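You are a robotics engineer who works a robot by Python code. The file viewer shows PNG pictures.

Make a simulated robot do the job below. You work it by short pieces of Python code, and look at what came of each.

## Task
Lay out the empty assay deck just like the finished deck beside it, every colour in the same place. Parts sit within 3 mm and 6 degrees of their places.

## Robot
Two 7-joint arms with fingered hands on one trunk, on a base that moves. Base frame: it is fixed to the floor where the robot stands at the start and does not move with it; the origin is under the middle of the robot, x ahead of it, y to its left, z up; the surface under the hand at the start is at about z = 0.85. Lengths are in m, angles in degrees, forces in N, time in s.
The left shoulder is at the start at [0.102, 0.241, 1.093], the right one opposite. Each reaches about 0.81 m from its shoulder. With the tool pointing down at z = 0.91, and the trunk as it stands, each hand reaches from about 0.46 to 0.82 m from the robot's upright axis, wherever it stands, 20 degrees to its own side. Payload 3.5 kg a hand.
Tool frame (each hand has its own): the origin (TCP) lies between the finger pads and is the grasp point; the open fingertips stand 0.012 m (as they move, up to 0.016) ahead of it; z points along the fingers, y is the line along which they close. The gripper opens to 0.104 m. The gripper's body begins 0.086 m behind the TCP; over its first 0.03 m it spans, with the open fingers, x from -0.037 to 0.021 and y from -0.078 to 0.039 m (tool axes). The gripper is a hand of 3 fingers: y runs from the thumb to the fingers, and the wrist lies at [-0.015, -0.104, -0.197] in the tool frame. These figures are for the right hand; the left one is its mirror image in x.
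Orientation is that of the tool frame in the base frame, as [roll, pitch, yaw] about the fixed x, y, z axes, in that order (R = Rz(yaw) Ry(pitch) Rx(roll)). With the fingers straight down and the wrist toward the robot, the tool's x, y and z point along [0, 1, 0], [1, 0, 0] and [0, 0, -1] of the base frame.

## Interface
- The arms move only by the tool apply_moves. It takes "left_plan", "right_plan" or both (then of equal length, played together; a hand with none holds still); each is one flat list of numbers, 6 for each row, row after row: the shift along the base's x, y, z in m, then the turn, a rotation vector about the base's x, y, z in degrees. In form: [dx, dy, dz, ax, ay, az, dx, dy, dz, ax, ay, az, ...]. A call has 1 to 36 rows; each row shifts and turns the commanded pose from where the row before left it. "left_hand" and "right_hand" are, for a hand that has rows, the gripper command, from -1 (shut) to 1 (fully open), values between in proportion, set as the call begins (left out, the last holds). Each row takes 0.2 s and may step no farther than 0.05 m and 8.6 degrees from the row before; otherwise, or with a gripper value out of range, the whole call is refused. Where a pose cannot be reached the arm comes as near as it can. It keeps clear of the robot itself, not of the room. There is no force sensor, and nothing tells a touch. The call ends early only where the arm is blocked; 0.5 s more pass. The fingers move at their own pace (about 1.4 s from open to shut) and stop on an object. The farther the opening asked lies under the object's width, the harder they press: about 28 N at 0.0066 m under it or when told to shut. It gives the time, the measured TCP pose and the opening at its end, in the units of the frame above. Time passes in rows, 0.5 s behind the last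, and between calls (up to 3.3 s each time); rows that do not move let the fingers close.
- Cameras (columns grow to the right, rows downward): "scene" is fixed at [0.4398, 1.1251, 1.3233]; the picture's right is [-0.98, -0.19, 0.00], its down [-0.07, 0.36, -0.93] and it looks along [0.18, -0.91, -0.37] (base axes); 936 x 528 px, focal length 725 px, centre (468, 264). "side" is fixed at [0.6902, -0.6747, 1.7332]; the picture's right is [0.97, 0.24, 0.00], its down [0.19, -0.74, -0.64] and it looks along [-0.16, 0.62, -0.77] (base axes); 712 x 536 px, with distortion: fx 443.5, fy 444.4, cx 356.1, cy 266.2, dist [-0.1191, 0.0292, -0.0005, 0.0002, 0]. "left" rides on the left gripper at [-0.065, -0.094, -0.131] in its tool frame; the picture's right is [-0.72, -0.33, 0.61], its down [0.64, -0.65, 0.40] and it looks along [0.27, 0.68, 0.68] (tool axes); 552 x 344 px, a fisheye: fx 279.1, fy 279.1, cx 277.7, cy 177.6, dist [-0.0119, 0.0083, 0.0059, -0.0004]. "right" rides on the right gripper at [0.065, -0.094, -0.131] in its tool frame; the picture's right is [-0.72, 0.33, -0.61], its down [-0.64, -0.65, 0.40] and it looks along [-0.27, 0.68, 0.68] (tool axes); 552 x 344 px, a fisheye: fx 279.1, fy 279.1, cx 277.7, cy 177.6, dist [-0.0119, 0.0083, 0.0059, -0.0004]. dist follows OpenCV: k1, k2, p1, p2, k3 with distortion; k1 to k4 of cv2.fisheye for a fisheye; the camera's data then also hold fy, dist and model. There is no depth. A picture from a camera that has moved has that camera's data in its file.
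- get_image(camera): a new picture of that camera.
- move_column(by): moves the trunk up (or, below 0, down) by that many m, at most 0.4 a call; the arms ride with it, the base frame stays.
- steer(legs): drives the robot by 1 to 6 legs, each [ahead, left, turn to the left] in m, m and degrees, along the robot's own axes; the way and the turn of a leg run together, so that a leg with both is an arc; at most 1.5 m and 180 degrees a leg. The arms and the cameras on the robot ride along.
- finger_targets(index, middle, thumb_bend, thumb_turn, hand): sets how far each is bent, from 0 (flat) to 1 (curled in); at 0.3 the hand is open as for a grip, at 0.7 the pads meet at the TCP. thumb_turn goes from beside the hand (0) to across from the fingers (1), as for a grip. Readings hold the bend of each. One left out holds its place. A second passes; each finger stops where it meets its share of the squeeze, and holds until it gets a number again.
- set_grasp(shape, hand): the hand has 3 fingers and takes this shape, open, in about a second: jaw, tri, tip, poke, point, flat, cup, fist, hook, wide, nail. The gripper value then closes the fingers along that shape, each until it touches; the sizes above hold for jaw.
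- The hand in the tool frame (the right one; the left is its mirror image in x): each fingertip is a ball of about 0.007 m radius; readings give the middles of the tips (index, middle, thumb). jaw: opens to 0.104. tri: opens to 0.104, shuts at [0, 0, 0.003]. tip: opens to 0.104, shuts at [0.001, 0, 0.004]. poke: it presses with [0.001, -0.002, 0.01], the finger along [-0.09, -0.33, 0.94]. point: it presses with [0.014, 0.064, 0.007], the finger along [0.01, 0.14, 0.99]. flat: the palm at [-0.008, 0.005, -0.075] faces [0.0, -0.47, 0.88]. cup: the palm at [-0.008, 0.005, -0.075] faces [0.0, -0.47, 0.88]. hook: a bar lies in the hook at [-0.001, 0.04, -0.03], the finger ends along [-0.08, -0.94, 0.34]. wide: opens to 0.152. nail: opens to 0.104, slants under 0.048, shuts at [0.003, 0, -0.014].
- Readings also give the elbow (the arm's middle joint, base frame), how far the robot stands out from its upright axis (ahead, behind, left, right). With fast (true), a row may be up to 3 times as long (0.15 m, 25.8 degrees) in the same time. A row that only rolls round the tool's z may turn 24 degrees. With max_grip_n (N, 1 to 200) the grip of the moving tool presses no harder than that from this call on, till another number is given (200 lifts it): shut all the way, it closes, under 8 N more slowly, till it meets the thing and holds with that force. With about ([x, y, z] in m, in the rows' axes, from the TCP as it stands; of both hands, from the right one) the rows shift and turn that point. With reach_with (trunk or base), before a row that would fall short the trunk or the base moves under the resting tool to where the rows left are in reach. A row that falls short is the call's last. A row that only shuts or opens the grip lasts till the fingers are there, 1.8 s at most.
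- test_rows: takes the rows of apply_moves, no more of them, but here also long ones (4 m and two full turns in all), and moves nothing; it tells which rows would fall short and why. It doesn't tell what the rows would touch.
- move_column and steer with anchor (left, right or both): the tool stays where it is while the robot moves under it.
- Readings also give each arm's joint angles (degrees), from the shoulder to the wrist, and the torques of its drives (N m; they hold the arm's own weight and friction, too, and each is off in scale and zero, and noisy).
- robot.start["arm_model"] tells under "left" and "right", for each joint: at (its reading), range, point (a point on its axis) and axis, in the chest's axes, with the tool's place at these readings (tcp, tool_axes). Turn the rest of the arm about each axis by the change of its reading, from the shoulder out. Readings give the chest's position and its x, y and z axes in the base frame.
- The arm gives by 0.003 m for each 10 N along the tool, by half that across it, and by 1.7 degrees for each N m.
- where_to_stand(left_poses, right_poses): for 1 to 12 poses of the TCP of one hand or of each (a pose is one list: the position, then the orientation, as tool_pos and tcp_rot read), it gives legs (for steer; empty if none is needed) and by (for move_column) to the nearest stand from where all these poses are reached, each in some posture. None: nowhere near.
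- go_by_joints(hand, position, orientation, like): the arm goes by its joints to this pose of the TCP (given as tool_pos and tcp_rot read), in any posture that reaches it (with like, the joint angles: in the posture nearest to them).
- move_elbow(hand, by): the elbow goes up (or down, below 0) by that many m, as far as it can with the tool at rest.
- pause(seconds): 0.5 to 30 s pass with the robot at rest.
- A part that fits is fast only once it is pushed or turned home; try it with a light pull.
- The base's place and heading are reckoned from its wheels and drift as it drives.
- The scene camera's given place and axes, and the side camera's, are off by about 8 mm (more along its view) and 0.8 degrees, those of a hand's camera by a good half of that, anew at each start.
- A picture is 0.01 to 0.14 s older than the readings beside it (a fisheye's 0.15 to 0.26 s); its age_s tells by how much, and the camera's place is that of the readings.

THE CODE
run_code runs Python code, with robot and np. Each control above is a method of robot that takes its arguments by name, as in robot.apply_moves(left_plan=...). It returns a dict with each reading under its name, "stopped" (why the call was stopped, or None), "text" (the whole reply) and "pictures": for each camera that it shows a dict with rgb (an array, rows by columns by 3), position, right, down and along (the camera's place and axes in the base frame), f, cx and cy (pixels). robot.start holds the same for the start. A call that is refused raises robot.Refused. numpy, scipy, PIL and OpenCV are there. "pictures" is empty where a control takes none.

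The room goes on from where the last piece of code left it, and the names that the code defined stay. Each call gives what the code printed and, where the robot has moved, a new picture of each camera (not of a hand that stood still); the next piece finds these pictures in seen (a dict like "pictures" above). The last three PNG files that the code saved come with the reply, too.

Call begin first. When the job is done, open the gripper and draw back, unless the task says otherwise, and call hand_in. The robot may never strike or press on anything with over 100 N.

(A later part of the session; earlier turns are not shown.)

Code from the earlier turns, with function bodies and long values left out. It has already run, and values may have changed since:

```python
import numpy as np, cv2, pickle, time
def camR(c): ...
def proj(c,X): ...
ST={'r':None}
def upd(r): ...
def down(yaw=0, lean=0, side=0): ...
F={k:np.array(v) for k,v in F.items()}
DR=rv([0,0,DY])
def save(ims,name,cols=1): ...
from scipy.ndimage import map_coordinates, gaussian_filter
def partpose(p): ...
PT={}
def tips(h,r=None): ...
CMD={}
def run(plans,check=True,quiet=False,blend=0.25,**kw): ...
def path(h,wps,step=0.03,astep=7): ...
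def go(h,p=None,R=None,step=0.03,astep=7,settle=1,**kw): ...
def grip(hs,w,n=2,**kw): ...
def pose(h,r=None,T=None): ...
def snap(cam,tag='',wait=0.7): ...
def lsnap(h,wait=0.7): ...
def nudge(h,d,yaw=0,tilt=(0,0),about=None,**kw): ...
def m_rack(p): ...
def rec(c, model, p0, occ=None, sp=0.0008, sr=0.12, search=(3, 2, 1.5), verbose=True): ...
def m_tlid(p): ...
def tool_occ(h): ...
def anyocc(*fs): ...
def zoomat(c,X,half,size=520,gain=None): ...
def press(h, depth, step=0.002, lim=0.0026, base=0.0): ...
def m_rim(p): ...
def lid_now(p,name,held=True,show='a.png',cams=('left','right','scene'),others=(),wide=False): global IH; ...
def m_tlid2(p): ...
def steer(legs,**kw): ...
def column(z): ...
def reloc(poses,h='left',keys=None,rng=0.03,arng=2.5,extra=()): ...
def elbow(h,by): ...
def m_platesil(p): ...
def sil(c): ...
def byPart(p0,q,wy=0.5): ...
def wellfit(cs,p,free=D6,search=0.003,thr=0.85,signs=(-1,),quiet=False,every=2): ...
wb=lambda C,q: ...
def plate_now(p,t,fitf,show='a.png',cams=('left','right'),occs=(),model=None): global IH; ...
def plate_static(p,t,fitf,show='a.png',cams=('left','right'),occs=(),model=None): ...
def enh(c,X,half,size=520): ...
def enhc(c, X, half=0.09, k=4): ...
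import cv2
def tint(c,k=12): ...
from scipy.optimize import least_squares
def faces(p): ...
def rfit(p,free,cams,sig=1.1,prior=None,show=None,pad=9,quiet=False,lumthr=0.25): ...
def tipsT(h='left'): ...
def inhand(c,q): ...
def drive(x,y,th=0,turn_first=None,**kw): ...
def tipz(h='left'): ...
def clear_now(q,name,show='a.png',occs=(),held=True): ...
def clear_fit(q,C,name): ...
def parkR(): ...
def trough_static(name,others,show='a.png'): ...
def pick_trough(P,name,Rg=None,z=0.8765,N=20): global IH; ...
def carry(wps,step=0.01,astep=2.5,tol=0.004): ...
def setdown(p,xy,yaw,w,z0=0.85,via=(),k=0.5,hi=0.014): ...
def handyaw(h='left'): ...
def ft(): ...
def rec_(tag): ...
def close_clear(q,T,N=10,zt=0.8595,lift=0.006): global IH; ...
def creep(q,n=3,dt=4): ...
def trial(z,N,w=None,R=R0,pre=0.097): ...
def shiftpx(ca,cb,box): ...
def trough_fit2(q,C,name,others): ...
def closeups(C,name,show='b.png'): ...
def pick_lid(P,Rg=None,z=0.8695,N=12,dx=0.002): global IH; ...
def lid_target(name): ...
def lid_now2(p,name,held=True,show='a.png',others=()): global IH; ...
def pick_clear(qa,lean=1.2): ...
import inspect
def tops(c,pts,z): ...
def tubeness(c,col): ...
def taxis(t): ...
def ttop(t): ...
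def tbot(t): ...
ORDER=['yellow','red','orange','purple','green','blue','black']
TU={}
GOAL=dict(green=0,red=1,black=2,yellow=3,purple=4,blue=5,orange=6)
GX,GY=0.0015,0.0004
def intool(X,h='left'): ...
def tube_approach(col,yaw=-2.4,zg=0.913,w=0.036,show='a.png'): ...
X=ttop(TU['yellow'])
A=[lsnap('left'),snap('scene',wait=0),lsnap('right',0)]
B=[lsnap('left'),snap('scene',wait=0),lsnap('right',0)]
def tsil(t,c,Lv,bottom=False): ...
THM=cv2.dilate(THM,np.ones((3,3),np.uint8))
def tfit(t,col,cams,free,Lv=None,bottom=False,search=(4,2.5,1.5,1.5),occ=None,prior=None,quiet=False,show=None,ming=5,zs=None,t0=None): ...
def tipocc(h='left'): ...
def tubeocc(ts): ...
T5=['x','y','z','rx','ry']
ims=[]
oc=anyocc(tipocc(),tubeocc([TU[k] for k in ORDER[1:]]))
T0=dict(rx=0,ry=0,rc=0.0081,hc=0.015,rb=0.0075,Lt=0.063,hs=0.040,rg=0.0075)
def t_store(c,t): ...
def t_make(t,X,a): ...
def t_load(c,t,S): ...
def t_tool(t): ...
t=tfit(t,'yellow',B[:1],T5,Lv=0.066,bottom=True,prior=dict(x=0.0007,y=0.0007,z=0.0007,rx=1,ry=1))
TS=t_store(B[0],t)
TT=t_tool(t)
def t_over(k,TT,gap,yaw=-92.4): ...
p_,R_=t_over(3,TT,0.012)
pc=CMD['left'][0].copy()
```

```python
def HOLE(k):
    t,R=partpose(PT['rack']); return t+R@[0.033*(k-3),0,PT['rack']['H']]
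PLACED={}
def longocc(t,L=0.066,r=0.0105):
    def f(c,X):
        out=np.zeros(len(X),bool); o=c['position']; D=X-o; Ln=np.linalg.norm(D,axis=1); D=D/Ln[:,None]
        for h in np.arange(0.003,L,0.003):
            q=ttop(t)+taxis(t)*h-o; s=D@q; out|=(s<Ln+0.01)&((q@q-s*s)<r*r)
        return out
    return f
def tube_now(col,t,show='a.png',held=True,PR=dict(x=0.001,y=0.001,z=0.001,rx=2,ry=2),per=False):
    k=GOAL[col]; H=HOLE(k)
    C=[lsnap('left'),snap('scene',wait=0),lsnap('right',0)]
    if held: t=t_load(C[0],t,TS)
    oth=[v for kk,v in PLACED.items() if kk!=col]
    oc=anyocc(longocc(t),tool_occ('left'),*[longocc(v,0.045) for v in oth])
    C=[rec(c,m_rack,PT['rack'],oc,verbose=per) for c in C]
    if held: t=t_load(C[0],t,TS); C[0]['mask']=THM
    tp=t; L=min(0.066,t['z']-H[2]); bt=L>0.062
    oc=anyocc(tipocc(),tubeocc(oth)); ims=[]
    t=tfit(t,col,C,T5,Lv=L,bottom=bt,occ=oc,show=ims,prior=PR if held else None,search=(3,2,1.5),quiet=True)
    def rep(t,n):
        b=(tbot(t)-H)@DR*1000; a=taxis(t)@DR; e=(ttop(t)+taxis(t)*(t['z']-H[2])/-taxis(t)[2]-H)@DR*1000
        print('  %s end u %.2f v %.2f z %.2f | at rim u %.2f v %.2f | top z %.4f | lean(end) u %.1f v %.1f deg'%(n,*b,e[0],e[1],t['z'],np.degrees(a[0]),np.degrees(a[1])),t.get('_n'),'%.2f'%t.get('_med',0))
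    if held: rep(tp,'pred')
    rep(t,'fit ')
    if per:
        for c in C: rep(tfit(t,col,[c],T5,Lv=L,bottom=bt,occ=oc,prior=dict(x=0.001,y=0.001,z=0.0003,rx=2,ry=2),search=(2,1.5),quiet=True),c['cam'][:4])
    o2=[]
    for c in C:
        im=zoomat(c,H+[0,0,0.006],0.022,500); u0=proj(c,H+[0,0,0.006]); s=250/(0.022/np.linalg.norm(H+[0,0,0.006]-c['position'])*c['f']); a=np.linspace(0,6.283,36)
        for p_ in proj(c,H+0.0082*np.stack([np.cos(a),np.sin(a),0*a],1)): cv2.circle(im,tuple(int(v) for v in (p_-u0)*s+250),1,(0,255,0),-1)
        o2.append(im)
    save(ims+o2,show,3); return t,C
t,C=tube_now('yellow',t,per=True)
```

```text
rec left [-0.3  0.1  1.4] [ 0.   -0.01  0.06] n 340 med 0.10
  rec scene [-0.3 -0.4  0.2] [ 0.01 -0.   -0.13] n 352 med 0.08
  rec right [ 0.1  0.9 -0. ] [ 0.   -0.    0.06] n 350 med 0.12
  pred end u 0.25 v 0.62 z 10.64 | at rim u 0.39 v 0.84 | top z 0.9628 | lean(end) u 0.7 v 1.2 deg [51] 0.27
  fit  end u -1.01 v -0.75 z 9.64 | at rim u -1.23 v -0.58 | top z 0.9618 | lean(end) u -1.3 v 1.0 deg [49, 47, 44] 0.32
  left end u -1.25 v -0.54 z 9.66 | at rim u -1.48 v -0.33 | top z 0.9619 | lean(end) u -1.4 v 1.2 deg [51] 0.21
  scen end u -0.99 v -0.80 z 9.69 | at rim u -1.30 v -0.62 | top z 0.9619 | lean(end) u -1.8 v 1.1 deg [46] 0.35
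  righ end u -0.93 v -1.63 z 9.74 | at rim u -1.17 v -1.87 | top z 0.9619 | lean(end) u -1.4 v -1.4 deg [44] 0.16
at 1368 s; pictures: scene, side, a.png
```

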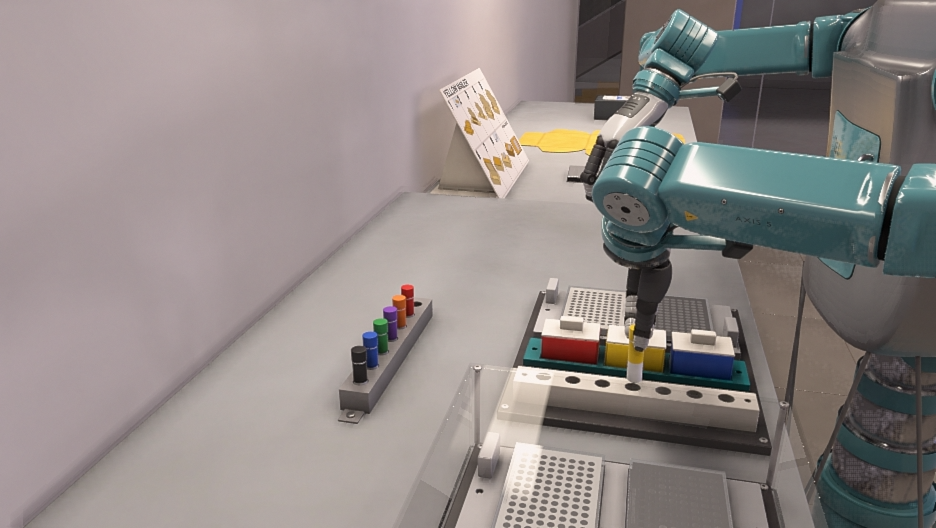

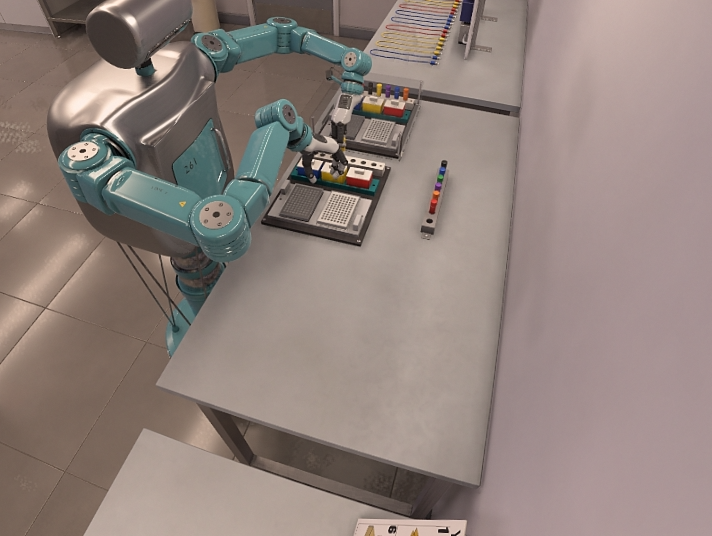

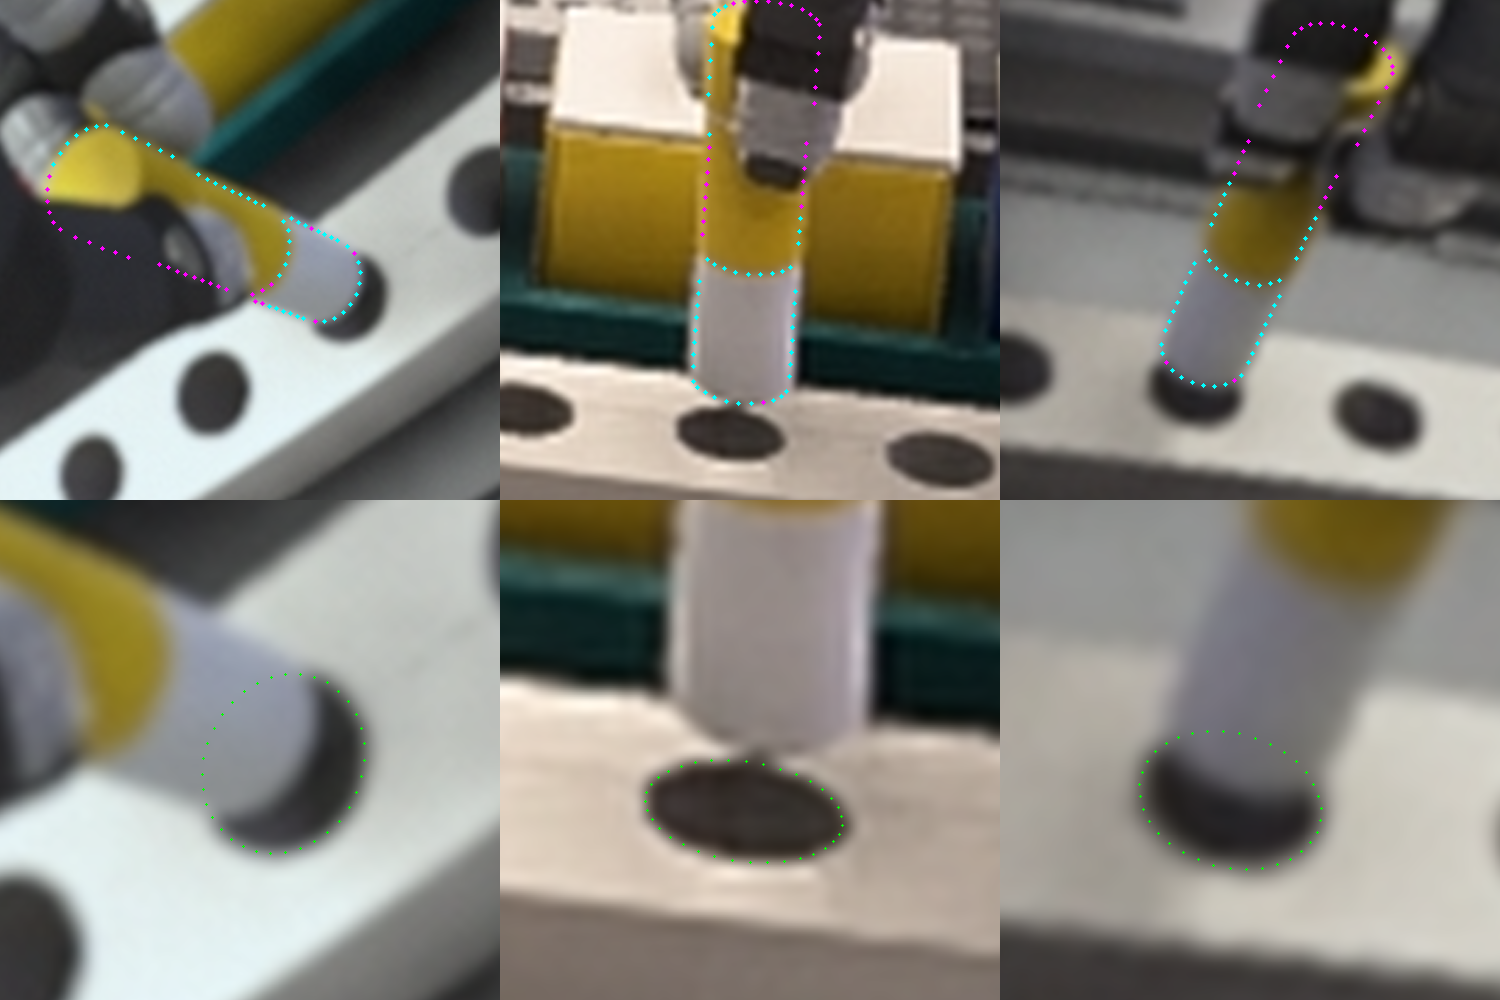

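```python
def tube_aim(col,t,gap,C=None,kt=0.7,step=0.003):
    global TS
    if C is not None: TS=t_store(C[0],t)
    H=HOLE(GOAL[col]); a=taxis(t); b=tbot(t); w=np.degrees(np.cross(a,[0,0,-1.0]))*kt
    nudge('left',H+[0,0,gap]-b,tilt=(w[0],w[1]),about=b,step=step,quiet=True)
tube_aim('yellow',t,0.003,C)
t,C=tube_now('yellow',t,per=True); print(*ft())
```

```text
rec left [-0.3  1.1  1. ] [ 0.   -0.01  0.09] n 311 med 0.13
  rec scene [-0.3 -0.3  0.2] [ 0.01 -0.   -0.14] n 331 med 0.08
  rec right [ 0.3  0.9 -0.1] [ 0.   -0.    0.06] n 331 med 0.12
  pred end u -0.45 v 0.12 z 3.58 | at rim u -0.49 v 0.14 | top z 0.9558 | lean(end) u -0.6 v 0.4 deg [49, 47, 44] 0.32
  fit  end u -0.81 v 1.04 z 1.97 | at rim u -0.87 v 1.14 | top z 0.9541 | lean(end) u -1.8 v 3.0 deg [50, 44, 36] 0.58
  left end u -1.61 v 1.93 z 2.09 | at rim u -1.71 v 2.08 | top z 0.9541 | lean(end) u -2.8 v 4.0 deg [53] 0.30
  scen end u 0.17 v 13.39 z 5.73 | at rim u 0.12 v 15.46 | top z 0.9542 | lean(end) u -0.5 v 19.4 deg [48] 0.51
  righ end u -1.67 v -5.97 z 3.77 | at rim u -1.90 v -6.86 | top z 0.9542 | lean(end) u -3.4 v -13.2 deg [44] 0.16
0.0109 [[-5.8, 10.0, 2.6], [11.3, 12.5, 4.4], [-0.8, -13.2, 3.7]] [0.69, 0.67, 0.66, 1.0]
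at 1369 s; pictures: scene, left, side, a.png
```

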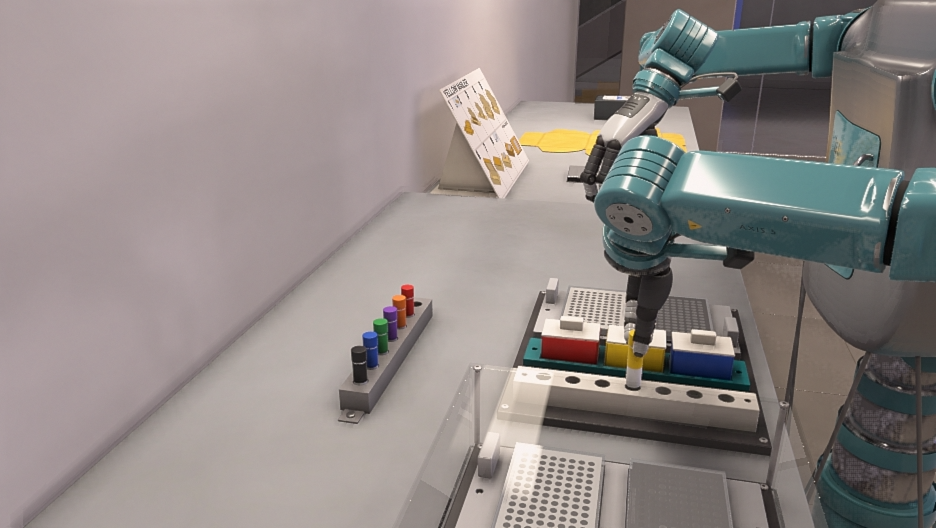

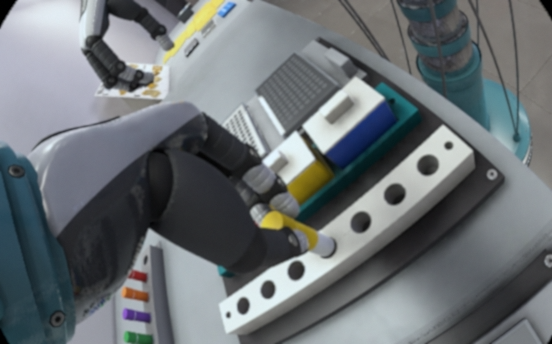

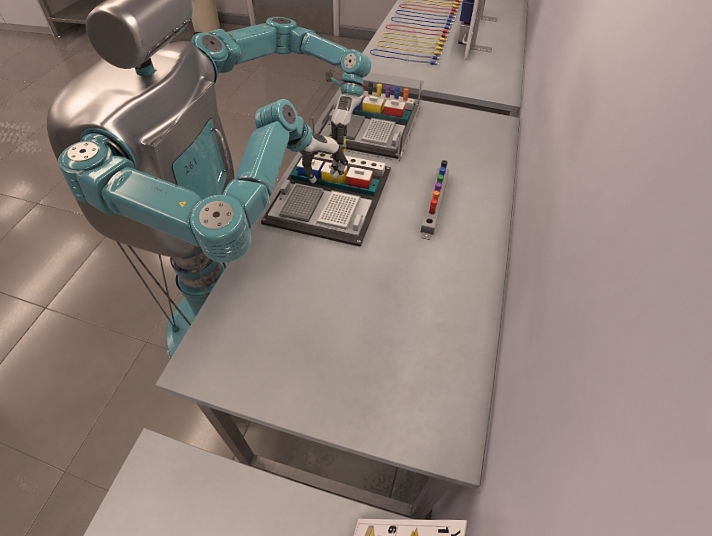

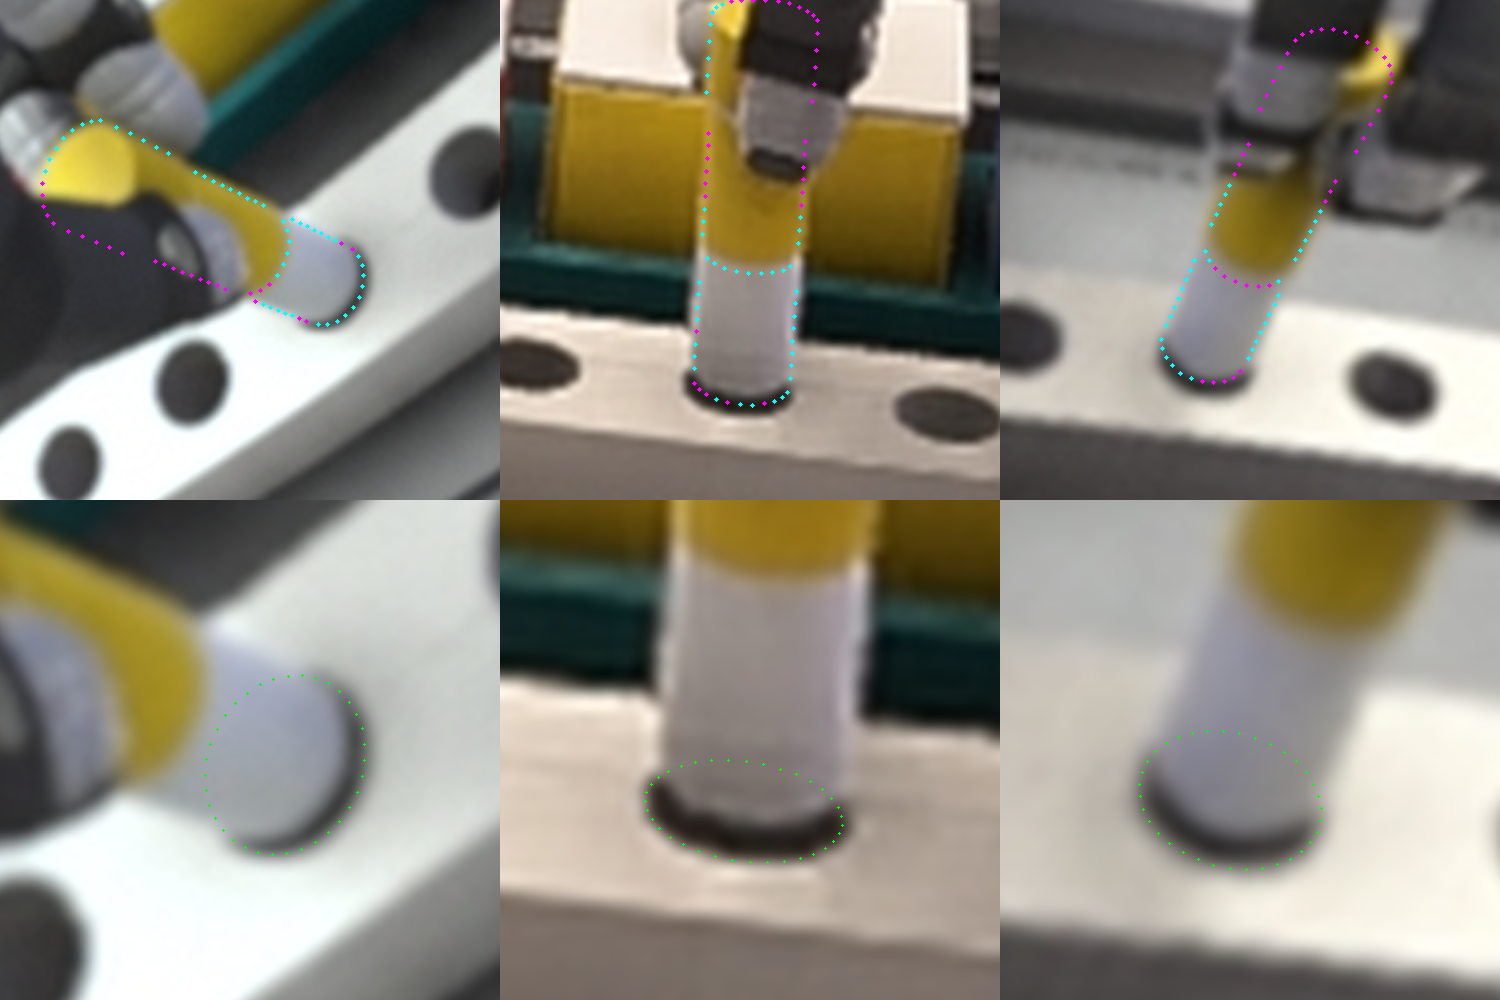

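```python
src=inspect.getsource(tube_now).replace("bt=L>0.062","bt=t['z']-H[2]>0.069; L=L if bt else min(L,0.061)-0.002")
exec(src)
nudge('left',DR@[0.0004,-0.0001,0],step=0.003,quiet=True)
press('left',0.0065,step=0.0013,lim=0.002)
t,C=tube_now('yellow',t); print(*ft())
```

```text
pressed 6.5 of 6.5 mm, lag [np.float64(-1.4), np.float64(-0.5), np.float64(-0.4), np.float64(-0.5), np.float64(-0.9)]
  pred end u -0.31 v -0.02 z -3.00 | at rim u -0.28 v -0.04 | top z 0.9492 | lean(end) u -0.5 v 0.4 deg [50, 44, 36] 0.58
  fit  end u 0.14 v 0.80 z -2.74 | at rim u 0.13 v 0.74 | top z 0.9495 | lean(end) u 0.2 v 1.2 deg [36, 35, 27] 0.22
0.0104 [[-5.6, 10.2, 2.4], [11.5, 12.3, 3.8], [-0.8, -13.2, 3.7]] [0.69, 0.67, 0.66, 1.0]
at 1373 s; pictures: scene, left, side, a.png
```

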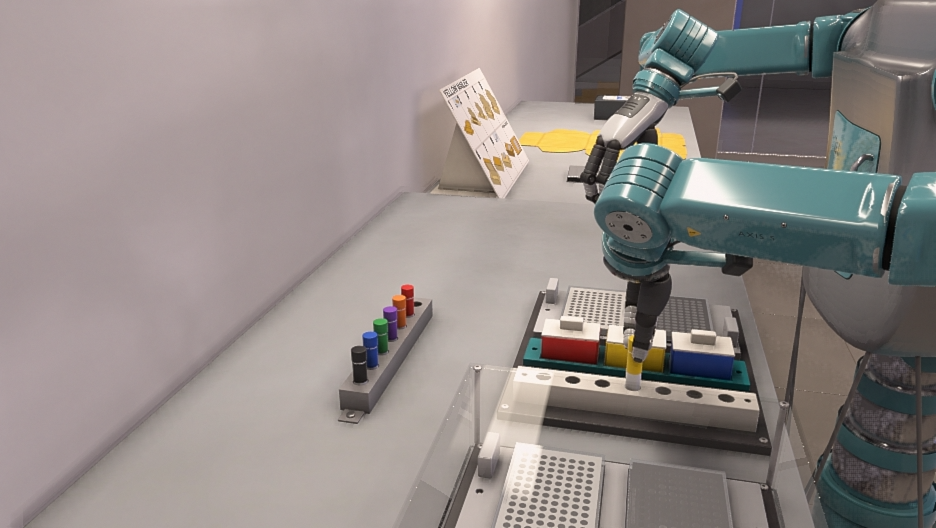

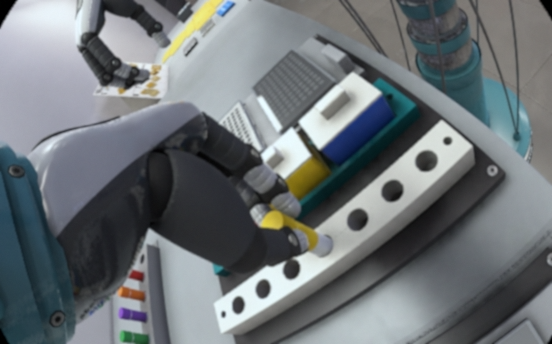

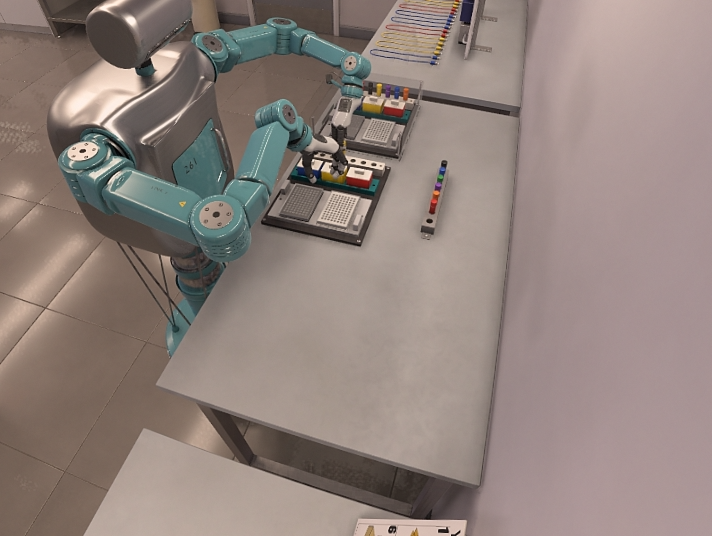

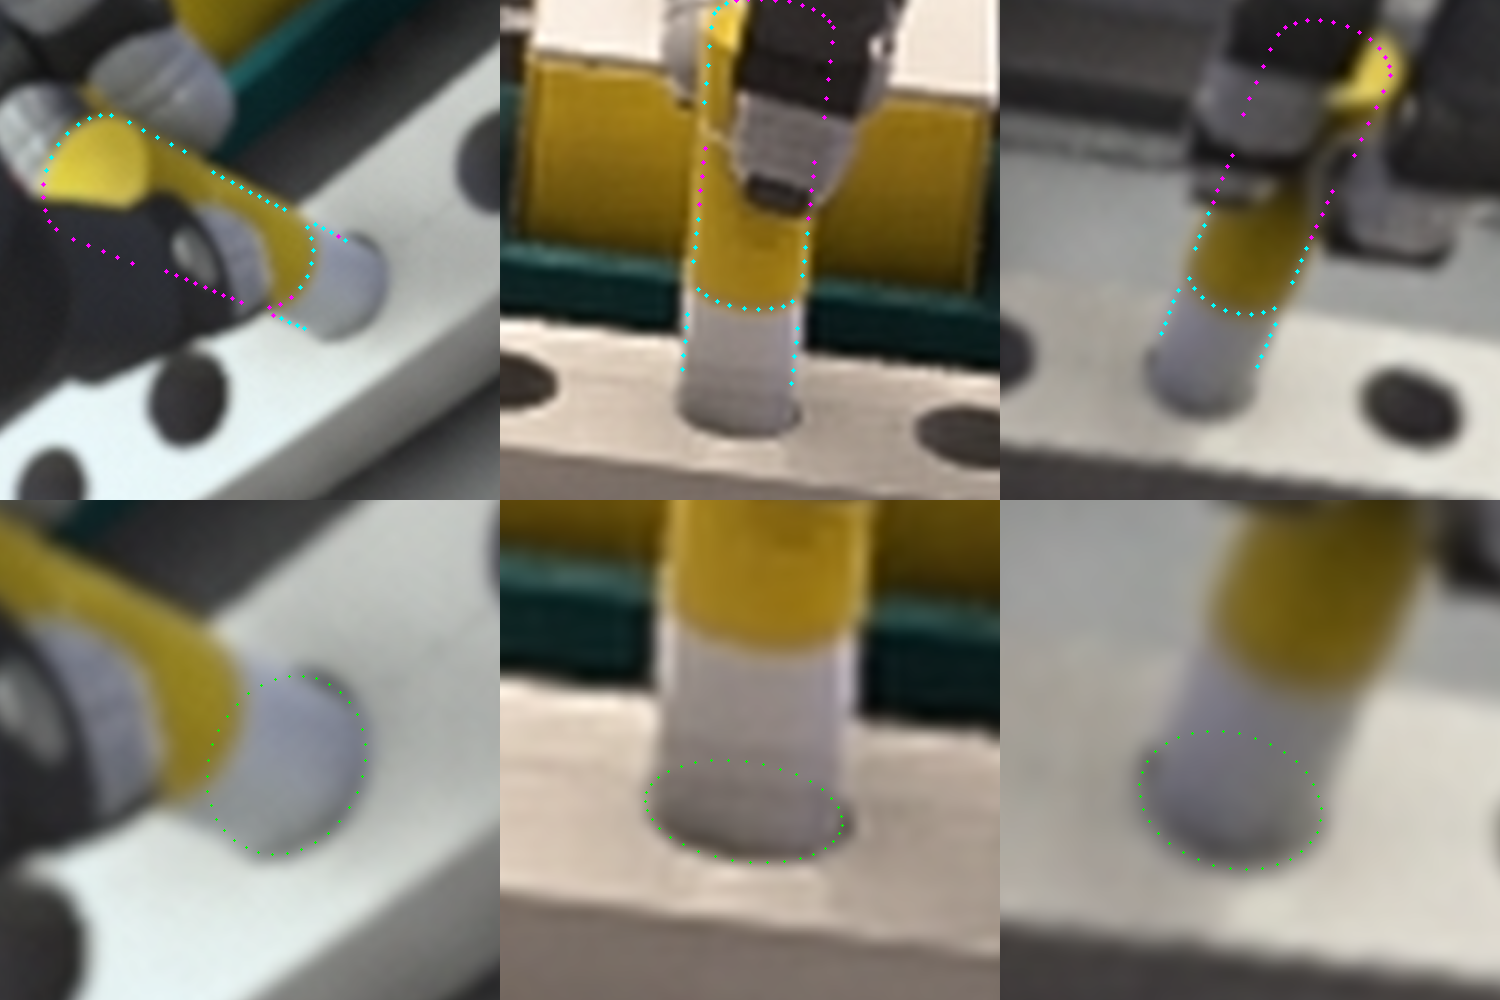

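```python
nudge('left',DR@[-0.0002,0,0],quiet=True)
press('left',0.019,step=0.0024,lim=0.002)
t,C=tube_now('yellow',t); print(*ft())
```

```text
pressed 19.0 of 19.0 mm, lag [np.float64(-0.0), np.float64(-1.7), np.float64(-1.0), np.float64(-0.7), np.float64(-0.2), np.float64(-0.3), np.float64(-1.1), np.float64(-0.5)]
  pred end u -0.02 v -0.62 z -21.16 | at rim u 0.18 v -0.78 | top z 0.9311 | lean(end) u -0.5 v 0.4 deg [36, 35, 27] 0.22
  fit  end u -0.05 v -1.16 z -22.02 | at rim u 0.24 v -1.51 | top z 0.9302 | lean(end) u -0.8 v 0.9 deg [22, 19, 9] 0.15
0.0099 [[-5.6, 10.2, 2.4], [11.0, 11.3, 3.9], [-0.6, -12.7, 2.9]] [0.69, 0.67, 0.66, 1.0]
at 1378 s; pictures: scene, left, side, a.png
```

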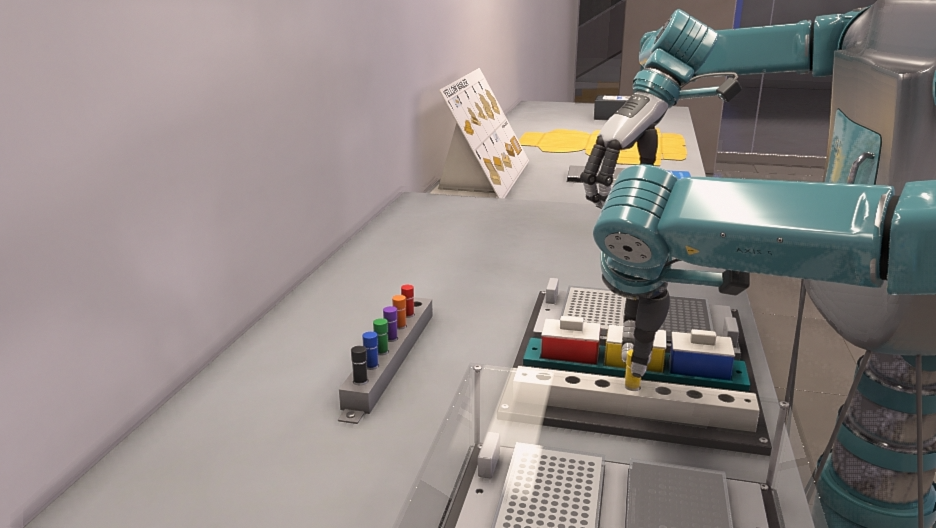

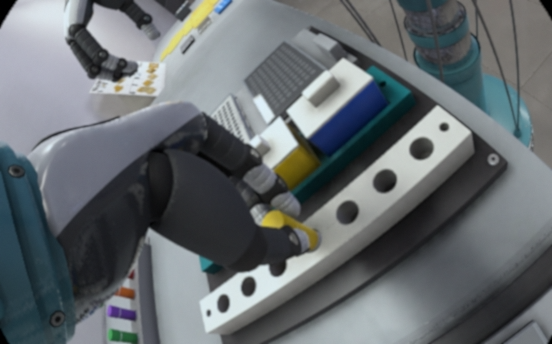

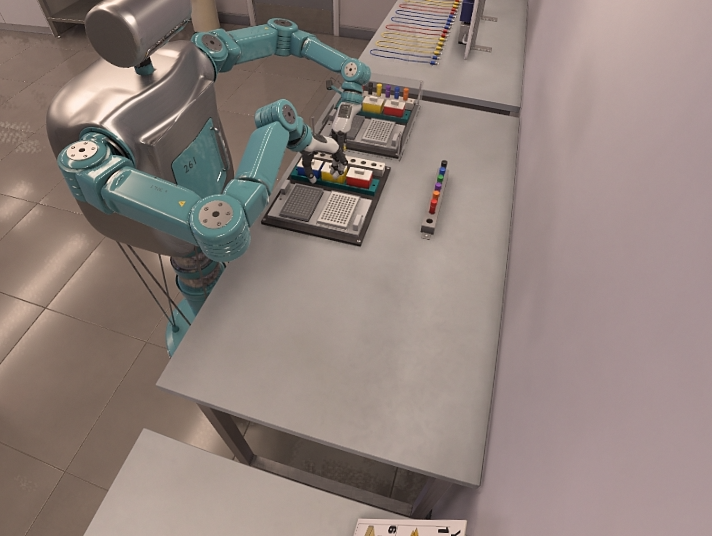

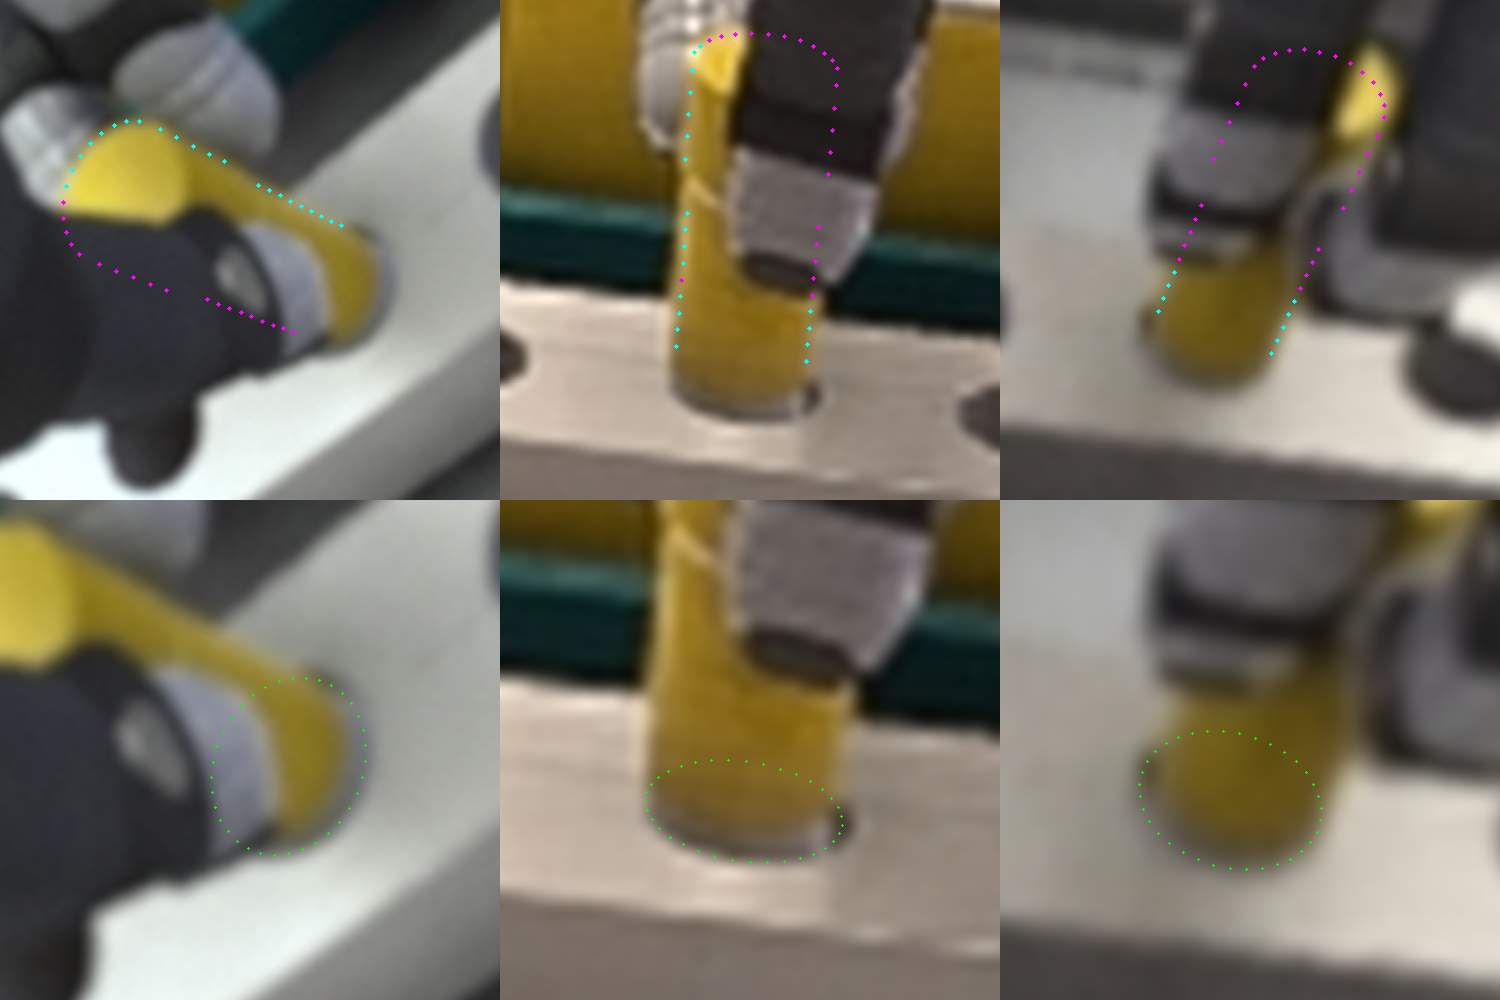

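```python
press('left',0.0024,step=0.0012,lim=0.0015)
grip('left',0.034,n=4); print(*ft())
nudge('left',[0,0,0.02],step=0.005,quiet=True); nudge('left',[0.03,0,0.03],step=0.015,quiet=True)
H=HOLE(3); t=dict(T0,x=H[0],y=H[1],z=0.9305)
t,C=tube_now('yellow',t,held=False); PLACED['yellow']=t
```

```text
pressed 2.4 of 2.4 mm, lag [np.float64(0.4), np.float64(2.8)]
l p [0.399, 0.3686, 0.92] [179.4, -0.6, -6.0] w 0.0338 err [-1.1 -0.1 -1.4] [0.08 0.27 0.06] q [60, 73, -63, 100, 114, -70, -76]
0.0338 [[-6.4, 24.3, 4.3], [11.4, 24.1, 3.2], [-0.7, -24.3, 2.2]] [0.57, 0.57, 0.56, 1.0]
  fit  end u 0.52 v 0.49 z -19.70 | at rim u 0.47 v 0.01 | top z 0.9325 | lean(end) u 0.2 v 1.4 deg [41, 34, 41] 0.24
at 1384 s; pictures: scene, left, side, a.png
```

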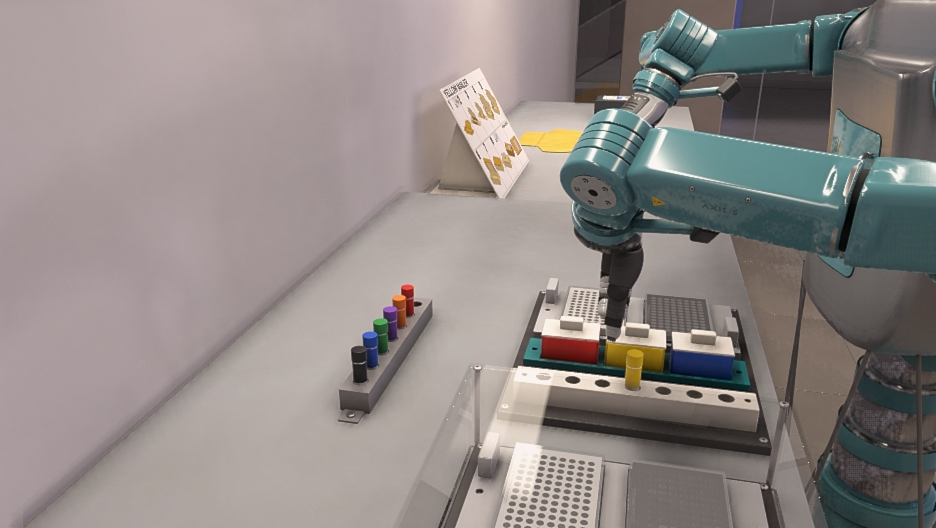

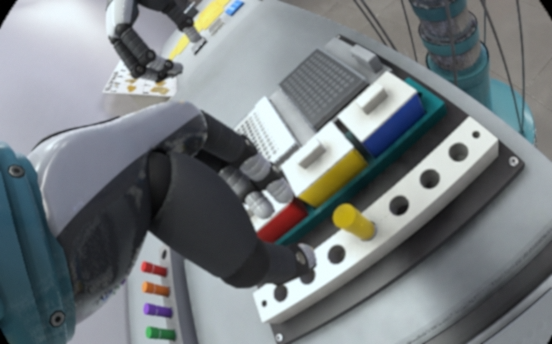

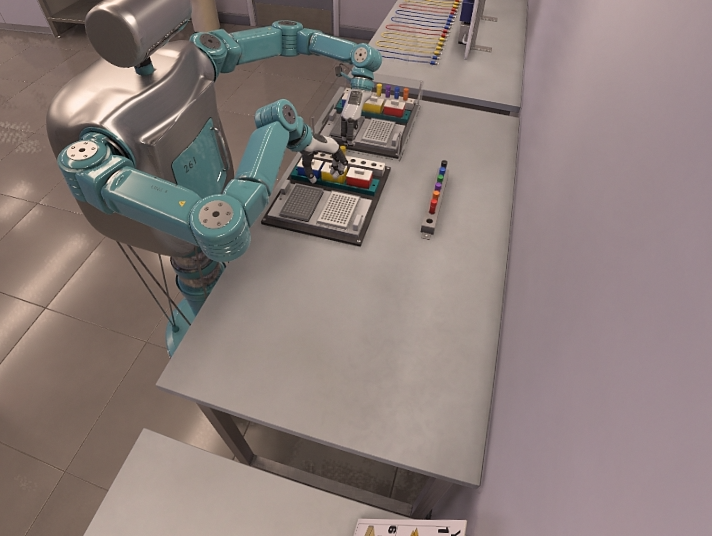

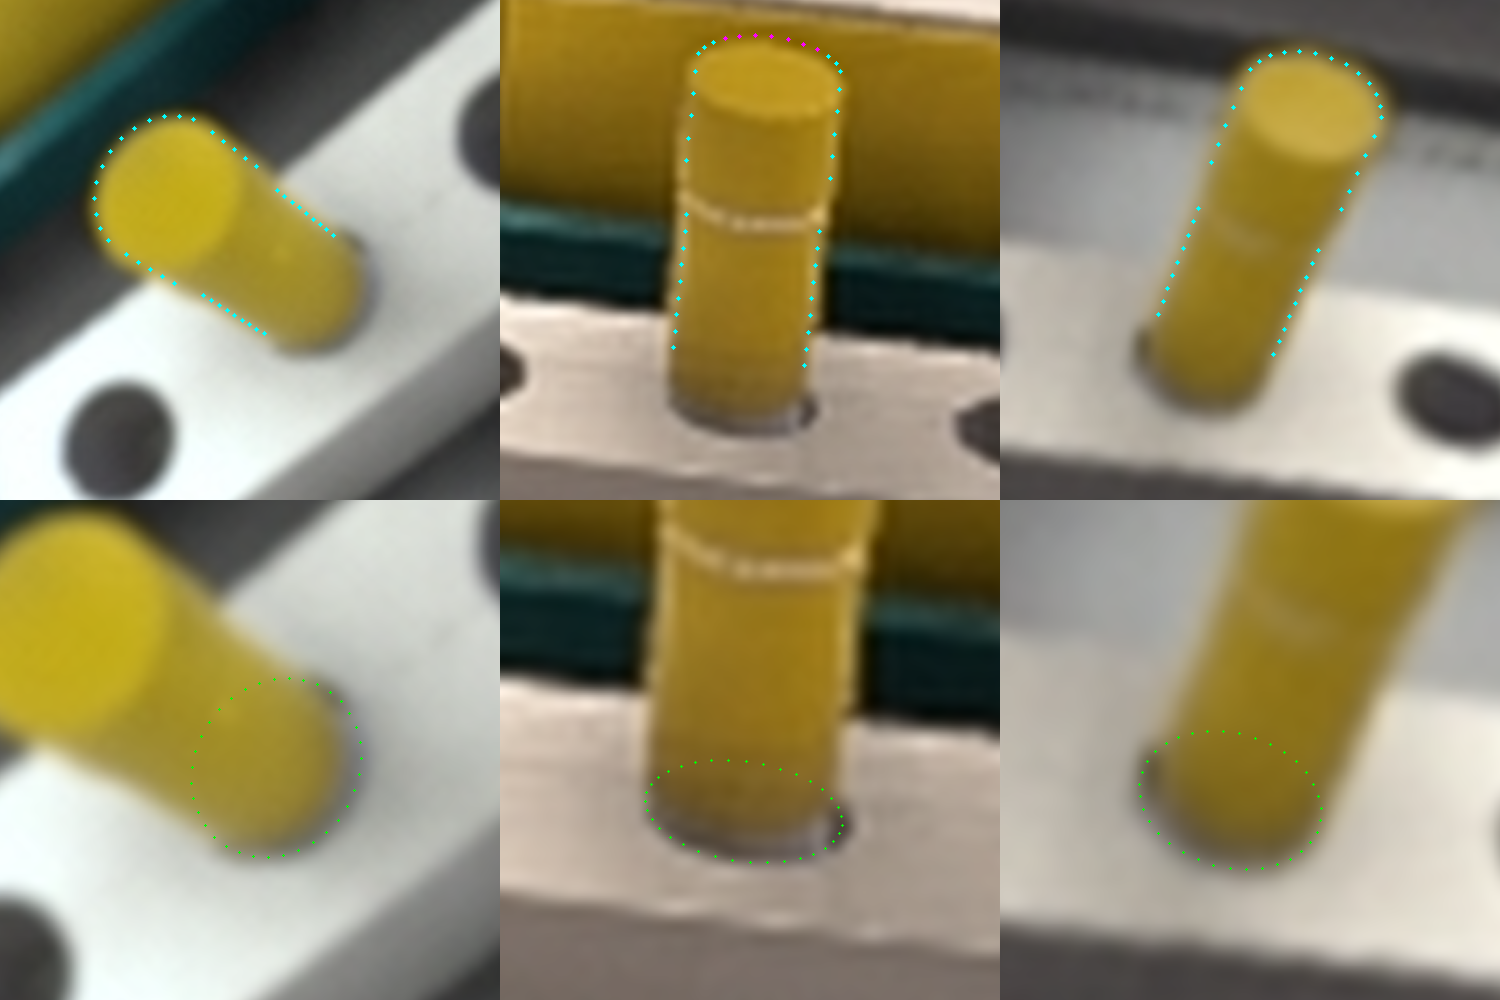

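```python
LEFTIN=[c for c in ORDER if c not in PLACED]
def tube_fetch(col):
    global TS,TT
    p0=CMD['left'][0]
    if p0[0]<0.6: run({'left':path('left',[([p0[0],p0[1],0.99],None),([0.58,0.34,0.99],down(-45))],0.03,7)},quiet=True)
    f=tube_approach(col,show='b.png'); e=intool(ttop(f))
    assert abs(e[0]-GX)<0.002 and abs(e[1]-GY)<0.0025, e
    grip('left',None,n=5,max_grip_n=8,quiet=True); print(*ft())
    assert 0.007<ST['r']['left_grip_width']<0.015
    nudge('left',[0,0,0.014],step=0.004,quiet=True); nudge('left',[0,0,0.02],step=0.005,quiet=True)
    B=[lsnap('left'),snap('scene',wait=0),lsnap('right',0)]; B[0]['mask']=THM; ims=[]
    oth=[TU[k] for k in ORDER if k not in PLACED and k!=col]
    p,R=pose('left'); t=t_make(dict(T0),p+R@[0.002,0.0008,-0.0062],R[:,2])
    t=tfit(t,col,B,T5,Lv=0.066,bottom=True,occ=anyocc(tipocc(),tubeocc(oth)),show=ims,prior=dict(x=0.002,y=0.002,z=0.002,rx=3,ry=3))
    t=tfit(t,col,B[:1],T5,Lv=0.066,bottom=True,prior=dict(x=0.0007,y=0.0007,z=0.0005,rx=1,ry=1),search=(2,1.5),quiet=True)
    TS=t_store(B[0],t); TT=t_tool(t); print('  in tool',np.round(TT[0]*1000,1),np.round(np.degrees(TT[1][:2]),1),*ft()); save(ims,'a.png',3); return t
def tube_carry(col):
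    p_,R_=t_over(GOAL[col],TT,0.011); pc=CMD['left'][0].copy()
    carry([([pc[0]-0.03,pc[1],0.96],None),([0.58,0.5*(pc[1]+0.39),1.005],down(-45)),([p_[0],p_[1],1.005],R_)],step=0.015,astep=4)
    carry([(p_,R_)],step=0.01)
t=tube_fetch('red')
```

```text
red {'x': 0.6859, 'y': 0.2392} [28] med 0.14
  in tool [1.3 1.  7.1]
l p [0.6894, 0.1928, 0.9127] [-180.0, -0.2, 83.9] w 0.0339 err [-1.5 -0.9 -0.3] [ 0.2  -0.01 -0.01] q [82, 17, -78, 49, 54, -54, 36]
red {'x': 0.6839, 'y': 0.2387} [21] med 0.28
  in tool [ 1.9 -0.1 -6. ] 0.0339 [[-5.8, 25.8, 4.9], [10.8, 24.8, 4.1], [0.3, -26.0, 3.1]] [0.56, 0.57, 0.57, 1.0]
Traceback (most recent call last):
  File "code225", line 21, in <module>
    t=tube_fetch('red')
  File "code225", line 6, in tube_fetch
    f=tube_approach(col,show='b.png'); e=intool(ttop(f))
  File "code215", line 15, in tube_approach
    cs_=snap('scene',wait=0); cr=lsnap('right',0); save(ims+[zoomat(k,X,0.04,400) for k in(cs_,cr)],show,3); return f
                                                   ~~~~^^^^^^^^^^^^^^^^^^^^^^^^^^^^^^^^^^^^^^^^^^^^^^^^^^^^
  File "code21", line 31, in save
    Image.fromarray(np.vstack([np.hstack(ims[i:i+cols]) for i in range(0,len(ims),cols)])).save(name)
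                               ~~~~~~~~~^^^^^^^^^^^^^^^
ValueError: all the input array dimensions except for the concatenation axis must match exactly, but along dimension 0, the array at index 0 has size 500 and the array at index 1 has size 400
at 1391 s; pictures: scene, left, side
```

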